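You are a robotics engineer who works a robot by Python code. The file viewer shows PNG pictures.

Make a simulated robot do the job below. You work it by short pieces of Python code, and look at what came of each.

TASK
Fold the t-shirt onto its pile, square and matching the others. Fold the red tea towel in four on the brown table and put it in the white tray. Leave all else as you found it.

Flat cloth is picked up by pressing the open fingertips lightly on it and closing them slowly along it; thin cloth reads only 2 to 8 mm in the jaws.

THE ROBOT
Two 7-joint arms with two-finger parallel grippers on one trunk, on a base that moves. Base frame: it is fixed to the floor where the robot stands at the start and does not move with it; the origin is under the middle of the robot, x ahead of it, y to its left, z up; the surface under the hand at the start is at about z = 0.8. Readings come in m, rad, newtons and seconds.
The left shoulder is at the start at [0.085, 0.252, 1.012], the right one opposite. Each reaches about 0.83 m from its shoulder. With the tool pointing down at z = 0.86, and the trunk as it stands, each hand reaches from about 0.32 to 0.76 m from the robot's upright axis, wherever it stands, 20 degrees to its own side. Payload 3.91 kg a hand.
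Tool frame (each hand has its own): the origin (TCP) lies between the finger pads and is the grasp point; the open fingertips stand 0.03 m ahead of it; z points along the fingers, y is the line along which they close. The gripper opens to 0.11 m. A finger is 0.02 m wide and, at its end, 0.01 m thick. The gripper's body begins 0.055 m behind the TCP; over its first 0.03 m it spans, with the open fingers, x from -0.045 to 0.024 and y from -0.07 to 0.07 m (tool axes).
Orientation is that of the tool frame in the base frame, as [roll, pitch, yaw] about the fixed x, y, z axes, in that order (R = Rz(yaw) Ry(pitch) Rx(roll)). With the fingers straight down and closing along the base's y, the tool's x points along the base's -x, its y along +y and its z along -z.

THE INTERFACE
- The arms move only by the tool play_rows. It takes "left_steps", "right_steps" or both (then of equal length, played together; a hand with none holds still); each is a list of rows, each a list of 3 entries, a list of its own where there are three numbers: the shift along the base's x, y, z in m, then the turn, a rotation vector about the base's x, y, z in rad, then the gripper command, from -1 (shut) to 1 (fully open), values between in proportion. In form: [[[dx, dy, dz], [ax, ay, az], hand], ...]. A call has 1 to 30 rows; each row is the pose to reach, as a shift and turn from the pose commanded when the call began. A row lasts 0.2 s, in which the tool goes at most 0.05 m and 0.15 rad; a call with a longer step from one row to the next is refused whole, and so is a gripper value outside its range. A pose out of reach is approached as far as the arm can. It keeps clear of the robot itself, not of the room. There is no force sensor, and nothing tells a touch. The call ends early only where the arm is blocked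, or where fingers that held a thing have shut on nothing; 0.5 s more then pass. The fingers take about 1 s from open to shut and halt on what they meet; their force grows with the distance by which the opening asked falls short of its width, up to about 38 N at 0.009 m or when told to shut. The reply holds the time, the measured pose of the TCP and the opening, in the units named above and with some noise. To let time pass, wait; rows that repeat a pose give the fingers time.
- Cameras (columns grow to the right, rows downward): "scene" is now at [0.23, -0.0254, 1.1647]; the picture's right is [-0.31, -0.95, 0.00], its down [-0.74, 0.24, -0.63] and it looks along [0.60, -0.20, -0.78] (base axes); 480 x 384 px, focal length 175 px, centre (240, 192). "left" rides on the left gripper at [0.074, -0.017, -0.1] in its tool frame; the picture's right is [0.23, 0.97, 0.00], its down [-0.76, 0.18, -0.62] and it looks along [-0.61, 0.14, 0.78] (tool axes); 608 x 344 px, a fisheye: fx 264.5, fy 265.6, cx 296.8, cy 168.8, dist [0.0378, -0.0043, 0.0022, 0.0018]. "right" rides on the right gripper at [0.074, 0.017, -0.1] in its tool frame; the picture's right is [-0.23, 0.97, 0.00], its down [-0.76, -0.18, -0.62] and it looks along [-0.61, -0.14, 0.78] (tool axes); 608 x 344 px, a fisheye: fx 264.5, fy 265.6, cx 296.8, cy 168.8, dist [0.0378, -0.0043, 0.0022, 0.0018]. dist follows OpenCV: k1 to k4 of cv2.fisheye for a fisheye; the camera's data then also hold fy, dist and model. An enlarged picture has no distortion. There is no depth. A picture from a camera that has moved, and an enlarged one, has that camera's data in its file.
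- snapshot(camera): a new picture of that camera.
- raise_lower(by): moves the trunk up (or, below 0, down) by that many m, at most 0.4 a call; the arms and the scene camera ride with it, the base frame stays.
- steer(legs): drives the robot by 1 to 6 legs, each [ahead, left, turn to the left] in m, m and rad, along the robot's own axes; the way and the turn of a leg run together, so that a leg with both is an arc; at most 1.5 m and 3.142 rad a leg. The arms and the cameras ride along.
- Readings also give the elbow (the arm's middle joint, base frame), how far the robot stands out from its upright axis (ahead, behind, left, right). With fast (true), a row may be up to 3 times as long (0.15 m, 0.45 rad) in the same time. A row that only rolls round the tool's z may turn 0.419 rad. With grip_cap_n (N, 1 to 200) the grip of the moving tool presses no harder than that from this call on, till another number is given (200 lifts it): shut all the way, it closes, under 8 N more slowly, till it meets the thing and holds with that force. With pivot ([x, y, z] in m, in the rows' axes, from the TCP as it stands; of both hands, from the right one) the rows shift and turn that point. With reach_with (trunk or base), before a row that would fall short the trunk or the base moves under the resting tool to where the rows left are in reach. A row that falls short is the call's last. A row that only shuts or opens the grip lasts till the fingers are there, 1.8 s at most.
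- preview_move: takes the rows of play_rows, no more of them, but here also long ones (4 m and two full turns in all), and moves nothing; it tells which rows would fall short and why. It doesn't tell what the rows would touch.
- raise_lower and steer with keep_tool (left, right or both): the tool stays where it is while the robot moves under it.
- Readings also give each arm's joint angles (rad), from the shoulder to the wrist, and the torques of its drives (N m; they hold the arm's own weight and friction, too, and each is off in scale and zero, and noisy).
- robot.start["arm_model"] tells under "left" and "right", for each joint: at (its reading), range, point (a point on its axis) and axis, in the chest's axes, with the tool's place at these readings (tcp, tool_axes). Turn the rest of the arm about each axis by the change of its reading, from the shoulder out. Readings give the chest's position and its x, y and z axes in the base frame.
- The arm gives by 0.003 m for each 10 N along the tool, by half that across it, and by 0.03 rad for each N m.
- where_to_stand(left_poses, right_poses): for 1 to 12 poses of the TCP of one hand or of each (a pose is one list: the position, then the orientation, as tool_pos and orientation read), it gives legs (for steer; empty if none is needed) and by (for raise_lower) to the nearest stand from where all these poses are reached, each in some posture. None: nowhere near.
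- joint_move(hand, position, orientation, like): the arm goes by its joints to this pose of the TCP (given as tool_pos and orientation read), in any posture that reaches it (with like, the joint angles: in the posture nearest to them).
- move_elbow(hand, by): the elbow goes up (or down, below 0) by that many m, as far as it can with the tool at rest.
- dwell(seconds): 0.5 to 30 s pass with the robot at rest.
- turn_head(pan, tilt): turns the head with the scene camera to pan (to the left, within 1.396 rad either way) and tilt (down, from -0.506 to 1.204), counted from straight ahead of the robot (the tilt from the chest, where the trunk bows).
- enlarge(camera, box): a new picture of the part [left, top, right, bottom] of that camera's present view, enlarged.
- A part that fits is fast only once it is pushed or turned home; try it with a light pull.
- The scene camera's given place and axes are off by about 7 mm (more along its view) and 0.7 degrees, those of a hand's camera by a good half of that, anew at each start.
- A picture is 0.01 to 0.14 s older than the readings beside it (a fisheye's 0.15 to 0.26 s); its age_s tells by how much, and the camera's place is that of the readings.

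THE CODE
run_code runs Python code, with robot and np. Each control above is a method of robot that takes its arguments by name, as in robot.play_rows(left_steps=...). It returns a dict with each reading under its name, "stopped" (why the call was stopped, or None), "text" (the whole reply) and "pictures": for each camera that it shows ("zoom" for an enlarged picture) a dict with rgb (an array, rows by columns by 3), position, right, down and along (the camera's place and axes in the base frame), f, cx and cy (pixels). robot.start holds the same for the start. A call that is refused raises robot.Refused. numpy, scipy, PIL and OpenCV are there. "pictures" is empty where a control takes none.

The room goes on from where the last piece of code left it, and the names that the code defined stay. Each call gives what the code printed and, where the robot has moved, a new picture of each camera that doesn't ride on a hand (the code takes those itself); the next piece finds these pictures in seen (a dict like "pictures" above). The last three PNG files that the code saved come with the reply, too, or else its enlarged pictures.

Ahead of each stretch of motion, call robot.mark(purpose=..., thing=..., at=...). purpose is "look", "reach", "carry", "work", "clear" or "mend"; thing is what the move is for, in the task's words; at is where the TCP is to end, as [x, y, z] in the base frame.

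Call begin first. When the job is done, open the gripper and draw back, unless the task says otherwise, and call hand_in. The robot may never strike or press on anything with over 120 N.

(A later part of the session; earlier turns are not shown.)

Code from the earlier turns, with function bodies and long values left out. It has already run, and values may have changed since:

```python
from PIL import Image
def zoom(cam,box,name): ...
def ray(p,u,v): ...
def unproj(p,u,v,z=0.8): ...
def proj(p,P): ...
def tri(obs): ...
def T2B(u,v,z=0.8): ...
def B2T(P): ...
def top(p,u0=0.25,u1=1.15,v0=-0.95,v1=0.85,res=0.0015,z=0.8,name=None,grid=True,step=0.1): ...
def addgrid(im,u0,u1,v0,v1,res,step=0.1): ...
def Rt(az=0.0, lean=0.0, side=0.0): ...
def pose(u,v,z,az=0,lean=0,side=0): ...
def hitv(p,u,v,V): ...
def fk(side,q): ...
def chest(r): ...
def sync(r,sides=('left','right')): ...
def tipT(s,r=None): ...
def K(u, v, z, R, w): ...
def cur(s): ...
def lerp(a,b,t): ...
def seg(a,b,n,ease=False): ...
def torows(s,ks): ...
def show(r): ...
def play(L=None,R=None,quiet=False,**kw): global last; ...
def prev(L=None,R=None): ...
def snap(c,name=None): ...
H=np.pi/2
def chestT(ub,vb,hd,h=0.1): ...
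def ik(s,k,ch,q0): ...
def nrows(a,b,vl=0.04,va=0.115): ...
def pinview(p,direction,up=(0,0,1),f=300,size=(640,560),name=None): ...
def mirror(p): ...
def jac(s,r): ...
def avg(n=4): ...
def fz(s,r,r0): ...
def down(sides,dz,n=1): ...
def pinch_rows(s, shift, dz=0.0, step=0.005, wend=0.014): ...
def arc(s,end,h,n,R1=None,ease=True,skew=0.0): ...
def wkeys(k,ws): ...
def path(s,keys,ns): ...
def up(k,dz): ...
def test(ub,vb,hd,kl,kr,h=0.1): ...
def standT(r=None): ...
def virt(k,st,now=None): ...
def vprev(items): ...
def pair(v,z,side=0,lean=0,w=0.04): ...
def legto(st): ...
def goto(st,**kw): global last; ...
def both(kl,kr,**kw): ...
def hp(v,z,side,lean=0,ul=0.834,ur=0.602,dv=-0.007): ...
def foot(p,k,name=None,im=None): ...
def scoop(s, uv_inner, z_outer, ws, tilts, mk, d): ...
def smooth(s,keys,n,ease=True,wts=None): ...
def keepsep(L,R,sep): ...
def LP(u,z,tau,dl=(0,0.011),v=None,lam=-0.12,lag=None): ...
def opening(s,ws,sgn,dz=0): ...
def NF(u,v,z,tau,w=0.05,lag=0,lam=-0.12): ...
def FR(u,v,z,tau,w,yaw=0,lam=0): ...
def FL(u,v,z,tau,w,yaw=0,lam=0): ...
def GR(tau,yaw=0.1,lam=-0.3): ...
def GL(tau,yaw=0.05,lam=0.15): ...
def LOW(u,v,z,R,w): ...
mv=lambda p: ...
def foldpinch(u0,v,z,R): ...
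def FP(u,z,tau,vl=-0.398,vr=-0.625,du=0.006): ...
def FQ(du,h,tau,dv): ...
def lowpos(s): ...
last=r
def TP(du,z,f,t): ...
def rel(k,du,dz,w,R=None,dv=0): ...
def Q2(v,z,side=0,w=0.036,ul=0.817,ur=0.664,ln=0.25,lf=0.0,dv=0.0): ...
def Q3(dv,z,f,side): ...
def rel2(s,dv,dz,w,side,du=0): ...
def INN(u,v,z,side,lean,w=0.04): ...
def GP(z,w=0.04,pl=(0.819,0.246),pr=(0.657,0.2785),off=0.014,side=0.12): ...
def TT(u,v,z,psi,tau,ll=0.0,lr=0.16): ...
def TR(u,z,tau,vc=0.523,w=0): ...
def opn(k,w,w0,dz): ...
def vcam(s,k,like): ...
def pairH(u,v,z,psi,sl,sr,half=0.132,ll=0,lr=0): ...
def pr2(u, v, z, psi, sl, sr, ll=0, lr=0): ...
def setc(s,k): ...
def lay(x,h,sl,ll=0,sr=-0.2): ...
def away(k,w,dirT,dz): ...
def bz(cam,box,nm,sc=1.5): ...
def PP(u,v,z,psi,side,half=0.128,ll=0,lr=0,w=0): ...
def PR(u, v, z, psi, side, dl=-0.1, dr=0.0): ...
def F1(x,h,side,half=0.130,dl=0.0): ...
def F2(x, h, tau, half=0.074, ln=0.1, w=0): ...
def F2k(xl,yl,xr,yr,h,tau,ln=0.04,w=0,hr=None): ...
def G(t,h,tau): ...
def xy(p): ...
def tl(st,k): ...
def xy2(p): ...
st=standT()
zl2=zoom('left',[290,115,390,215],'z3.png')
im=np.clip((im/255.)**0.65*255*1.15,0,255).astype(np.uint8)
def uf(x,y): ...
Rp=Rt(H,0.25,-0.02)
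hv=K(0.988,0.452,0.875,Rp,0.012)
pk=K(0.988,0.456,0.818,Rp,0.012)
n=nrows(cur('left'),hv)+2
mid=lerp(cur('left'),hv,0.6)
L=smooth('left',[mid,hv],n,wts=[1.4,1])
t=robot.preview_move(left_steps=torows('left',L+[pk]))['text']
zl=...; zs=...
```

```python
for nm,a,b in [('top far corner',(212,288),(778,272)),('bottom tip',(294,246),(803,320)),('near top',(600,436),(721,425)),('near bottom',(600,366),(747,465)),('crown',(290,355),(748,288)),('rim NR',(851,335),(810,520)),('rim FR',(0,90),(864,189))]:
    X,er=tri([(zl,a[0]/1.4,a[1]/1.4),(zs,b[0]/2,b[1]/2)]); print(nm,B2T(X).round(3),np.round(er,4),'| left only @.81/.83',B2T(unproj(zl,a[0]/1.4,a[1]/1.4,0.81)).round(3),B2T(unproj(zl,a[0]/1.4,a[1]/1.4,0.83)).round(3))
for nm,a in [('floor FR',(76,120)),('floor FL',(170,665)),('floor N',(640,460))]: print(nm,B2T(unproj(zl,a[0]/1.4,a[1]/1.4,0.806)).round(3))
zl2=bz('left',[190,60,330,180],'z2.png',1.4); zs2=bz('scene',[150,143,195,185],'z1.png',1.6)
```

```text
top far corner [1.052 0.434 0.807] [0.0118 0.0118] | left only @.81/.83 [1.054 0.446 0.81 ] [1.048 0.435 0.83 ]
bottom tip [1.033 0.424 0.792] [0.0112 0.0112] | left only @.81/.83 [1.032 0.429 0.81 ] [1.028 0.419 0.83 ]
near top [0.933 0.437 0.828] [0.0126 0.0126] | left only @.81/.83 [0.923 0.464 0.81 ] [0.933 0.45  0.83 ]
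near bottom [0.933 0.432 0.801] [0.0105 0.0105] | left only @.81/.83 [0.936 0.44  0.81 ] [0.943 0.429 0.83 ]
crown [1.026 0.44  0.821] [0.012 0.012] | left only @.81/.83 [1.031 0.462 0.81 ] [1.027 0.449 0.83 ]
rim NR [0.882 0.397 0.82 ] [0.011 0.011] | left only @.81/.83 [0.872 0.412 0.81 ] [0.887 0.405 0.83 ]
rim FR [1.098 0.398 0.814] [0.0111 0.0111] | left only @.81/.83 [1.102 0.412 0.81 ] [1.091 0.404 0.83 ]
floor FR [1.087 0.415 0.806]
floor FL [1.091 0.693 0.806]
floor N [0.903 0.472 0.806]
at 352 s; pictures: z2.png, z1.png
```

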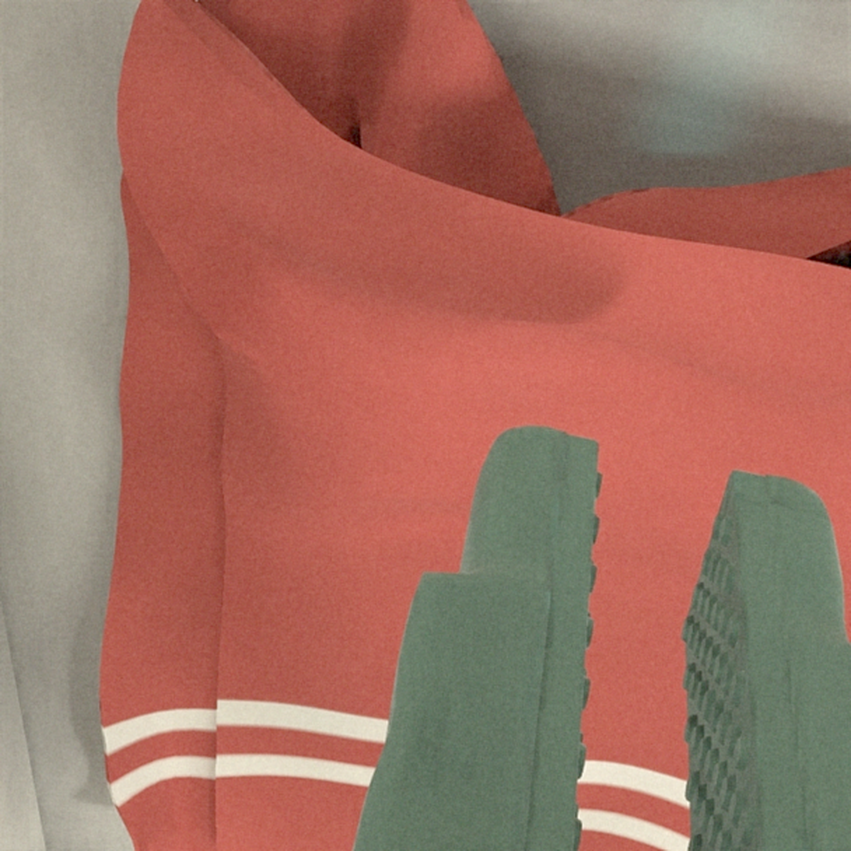

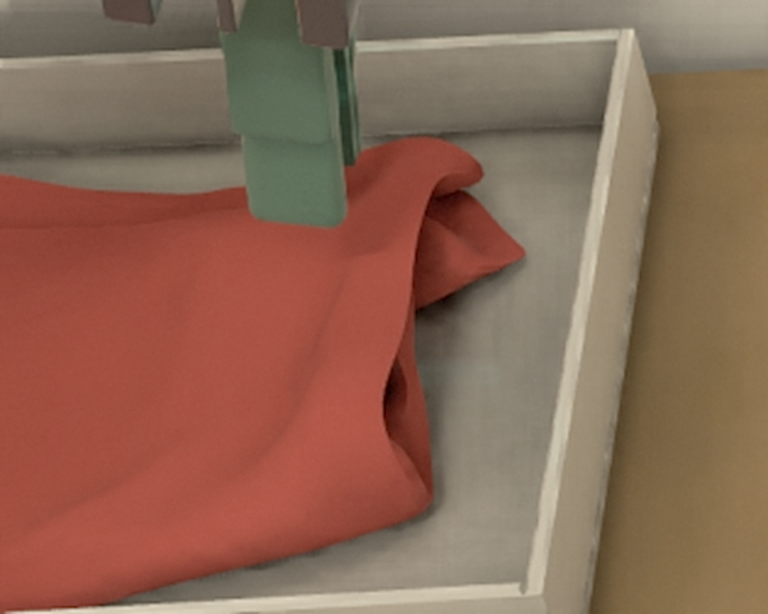

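```python
Rp=Rt(H,0.12,-0.03)
k1=K(0.988,0.461,0.858,Rp,0.072); k2=K(0.988,0.462,0.822,Rp,0.072)
L=path('left',[k1,k2],[4,4])
t=robot.preview_move(left_steps=torows('left',L+[K(0.988,0.462,0.812,Rp,0.072)]))['text']; print(t)
if t.startswith('every row'):
    r=play(L,None,quiet=True)
    for i in range(5):
        er=(tipT('left',last)-tipT('left'))[2]; print(tipT('left').round(4),round(er*1000,1), last['left_joint torques'])
        if er>0.0012 or tipT('left')[2]<0.811: break
        down(['left'],0.003)
    zl=bz('left',[130,10,470,215],'z2.png',1.3); zs=bz('scene',[90,130,200,205],'z1.png',2)
```

```text
every row is in reach
[0.988 0.462 0.822] 0.1 [21.16, 0.66, 5.59, -0.88, -0.13, 0.07, 0.08]
[0.988 0.462 0.819] 0.5 [20.73, -0.13, 5.49, -1.31, -0.18, 0.11, 0.02]
[0.988 0.462 0.816] 1.4 [19.27, -0.3, 5.19, -1.07, -0.14, 0.19, 0.03]
at 355 s; pictures: scene, z2.png, z1.png
```

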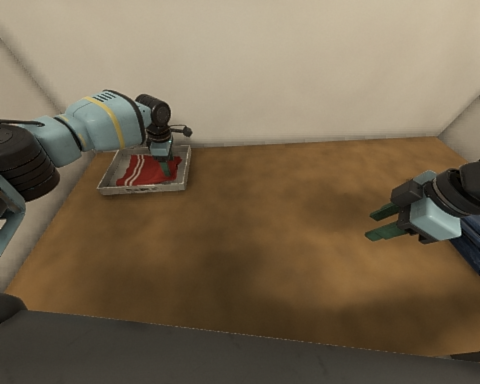

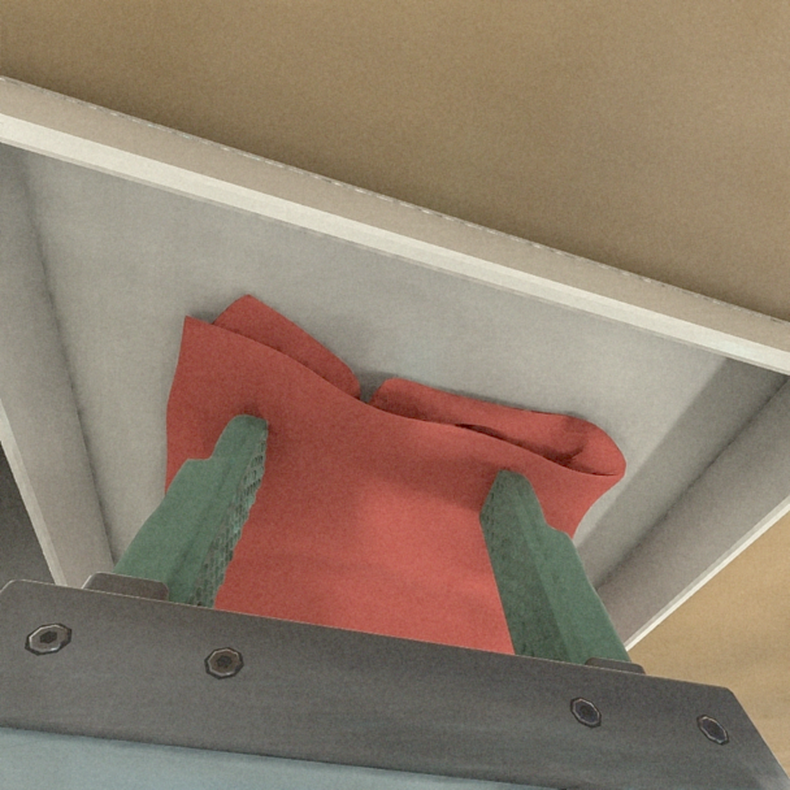

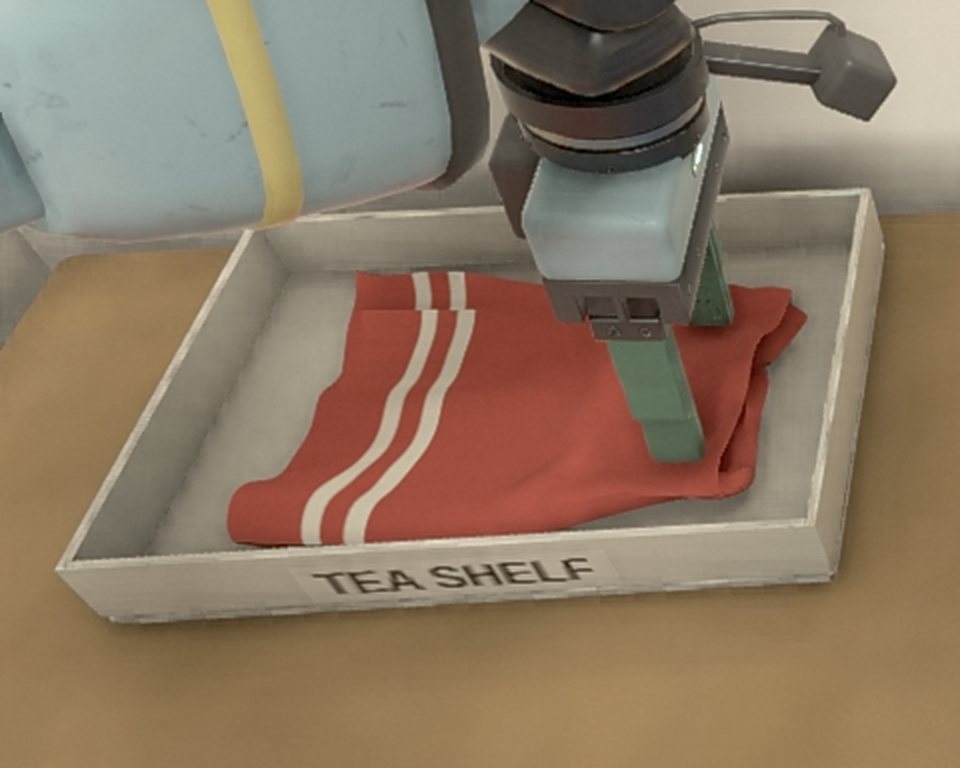

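```python
k=cur('left'); k2=K(0.984,0.452,0.885,Rt(H,0.2,-0.03),0.08)
robot.mark(purpose='clear',thing='red tea towel',at=list(map(float,k2['tip']-0.03*k2['R'][:,2])))
r=play(smooth('left',[up(k,0.025),k2],6,wts=[1,1.2]),None)
zl=bz('left',[150,10,450,215],'z2.png',1.4); zs=bz('scene',[90,130,200,205],'z1.png',2)
```

```text
t 356.8 stopped None base [0.2708 0.2555] -0.185 out [0.72, 0.3, 0.45, 0.62] chestz 1.1114
  left tip [0.9837 0.4519 0.8853] err [-0.3265 -0.1039  0.3084] w 0.0801 elb [0.7124 0.5648 1.1221] 
     q [2.175, 0.494, -1.77, 0.953, 1.548, -1.585, 2.211] tq [21.94, -0.61, 5.64, -1.74, -0.13, -0.09, -0.04]
  right tip [ 0.6312 -0.0647  0.9296] err [0.0949 0.0315 0.1   ] w 0.0451 elb [ 0.3824 -0.3273  1.109 ] 
     q [2.119, 1.211, -1.459, 2.29, 1.665, -1.417, 0.026] tq [11.67, 0.27, 7.71, -1.59, 0.19, 0.33, 0.61]
at 357 s; pictures: scene, z2.png, z1.png
```

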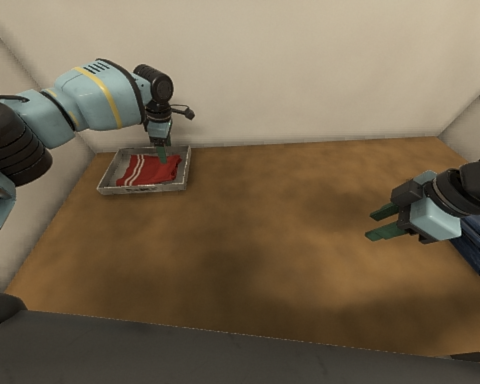

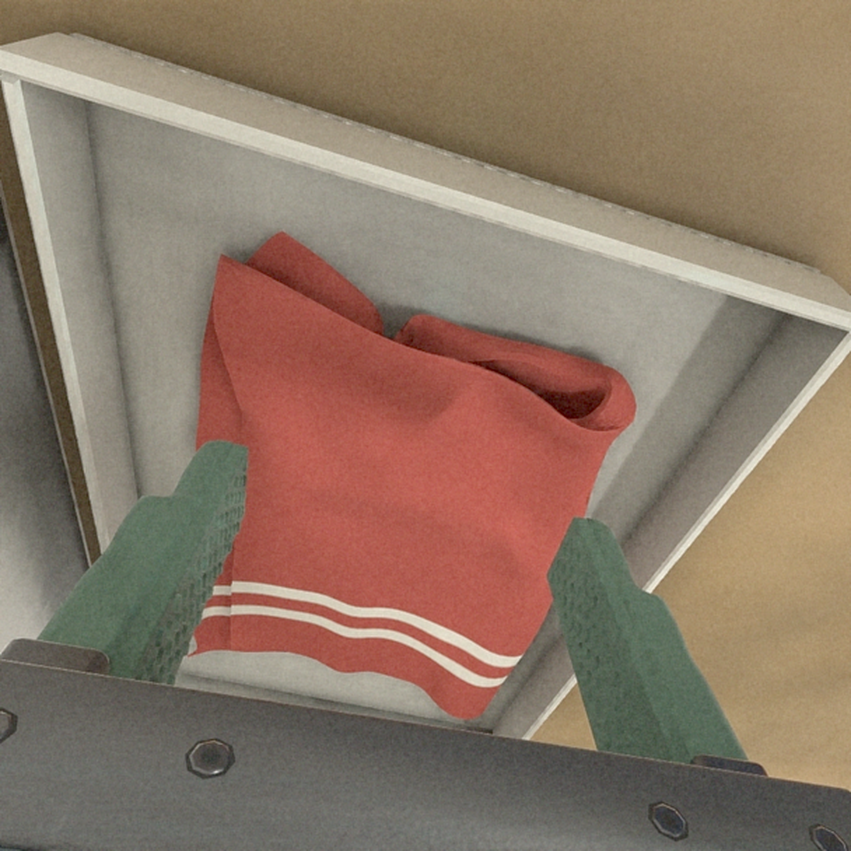

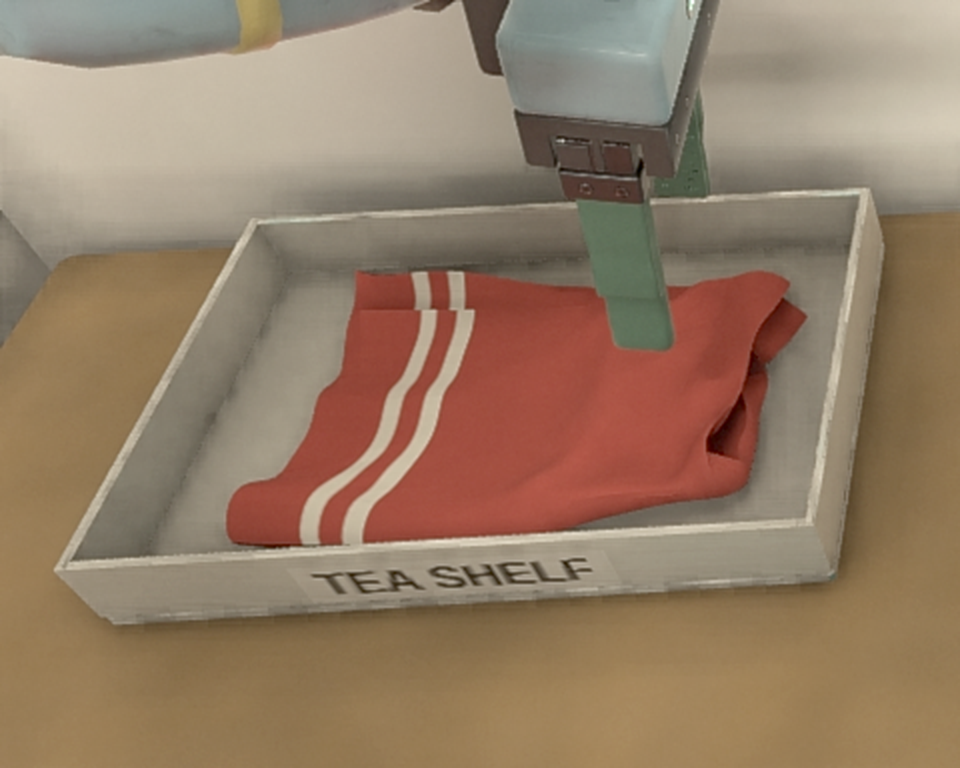

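```python
lf=K(0.78,0.27,0.99,Rt(1.1,0.25,0.0),0.11); rf=K(0.62,-0.07,0.98,Rt(0.85,0.25,0.0),0.11)
L=smooth('left',[K(0.93,0.40,0.945,Rt(1.45,0.22,-0.02),0.095),lf],11,wts=[1,1.7]); R=seg(cur('right'),rf,11,True)
t=robot.preview_move(left_steps=torows('left',L),right_steps=torows('right',R))['text']; print(t)
if t.startswith('every row'):
    robot.mark(purpose='clear',thing='red tea towel',at=list(map(float,lf['tip']-0.03*lf['R'][:,2])))
    r=play(L,R)
    zs=bz('scene',[90,130,200,205],'z1.png',1.6); im=top(zs,0.83,1.10,0.35,0.68,0.0004,0.812,'t1.png',step=0.05)
    pr=snap('right','a_right.png')
```

```text
every row is in reach
t 359.5 stopped None base [0.2708 0.2555] -0.185 out [0.56, 0.3, 0.4, 0.62] chestz 1.1113
  left tip [0.779  0.2705 0.9903] err [-0.9684  0.5128  0.2701] w 0.1092 elb [0.7055 0.5256 1.198 ] 
     q [2.402, 0.37, -1.66, 1.709, 1.731, -1.777, 2.592] tq [17.62, 0.99, 7.41, -1.95, -0.23, -0.01, 0.0]
  right tip [ 0.6201 -0.0699  0.9802] err [0.1256 0.1101 0.1853] w 0.1099 elb [ 0.3744 -0.329   1.124 ] 
     q [2.206, 1.23, -1.374, 2.288, 1.794, -1.52, 0.049] tq [11.19, -0.58, 7.23, -2.24, 0.19, 0.24, 0.66]
at 359 s; pictures: scene, z1.png, t1.png, a_right.png
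```

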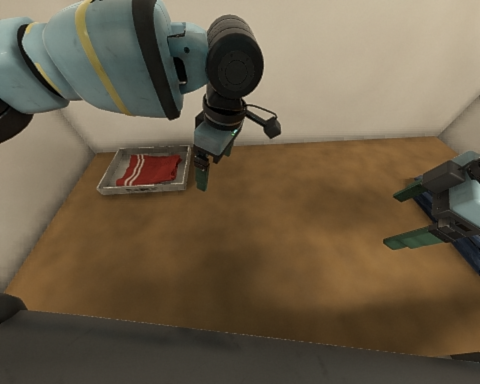

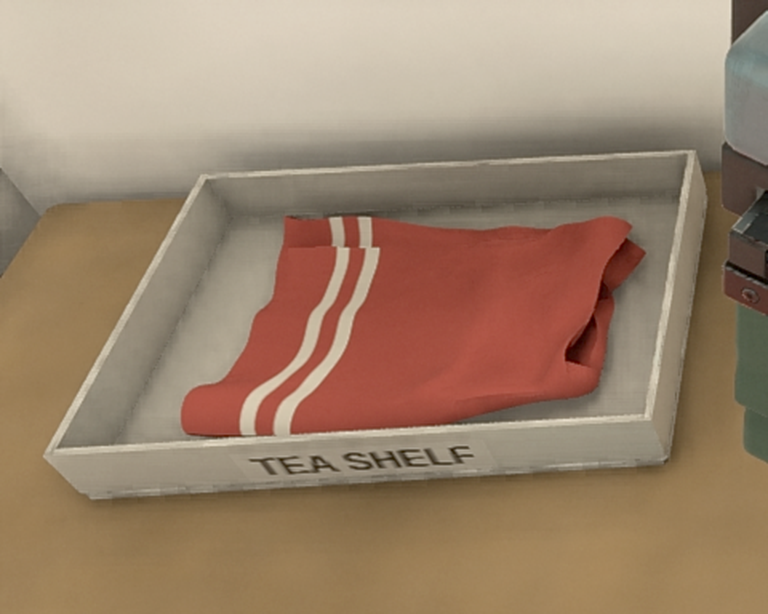

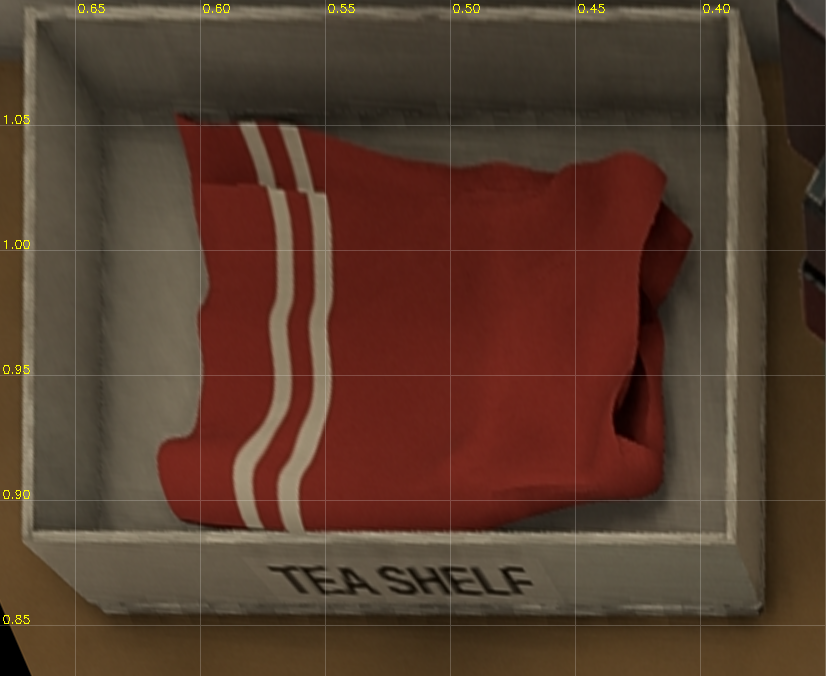

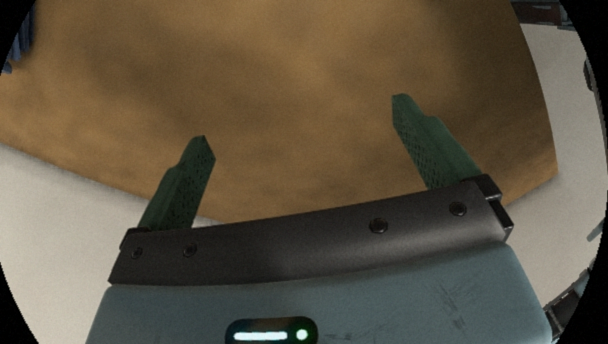

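```python
z=bz('right',[0,0,110,100],'z3.png',1); z=bz('scene',[380,150,480,290],'z1.png',1.5)
print(last['left_grip_width'],last['right_grip_width'])
```

```text
0.1092 0.1099
at 359 s; pictures: z3.png, z1.png
```

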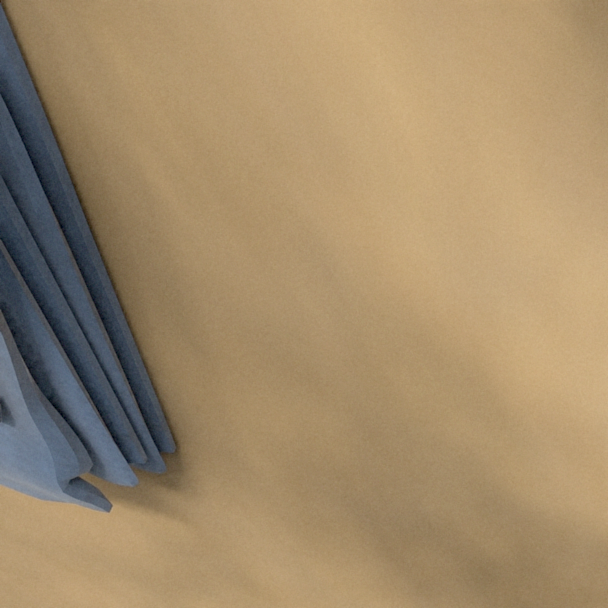

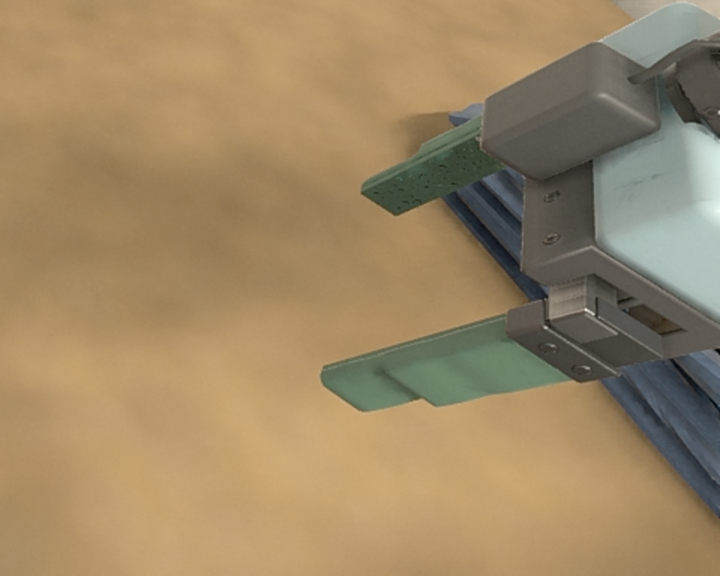

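Request:
hand_in()

```text
Handed in.
```

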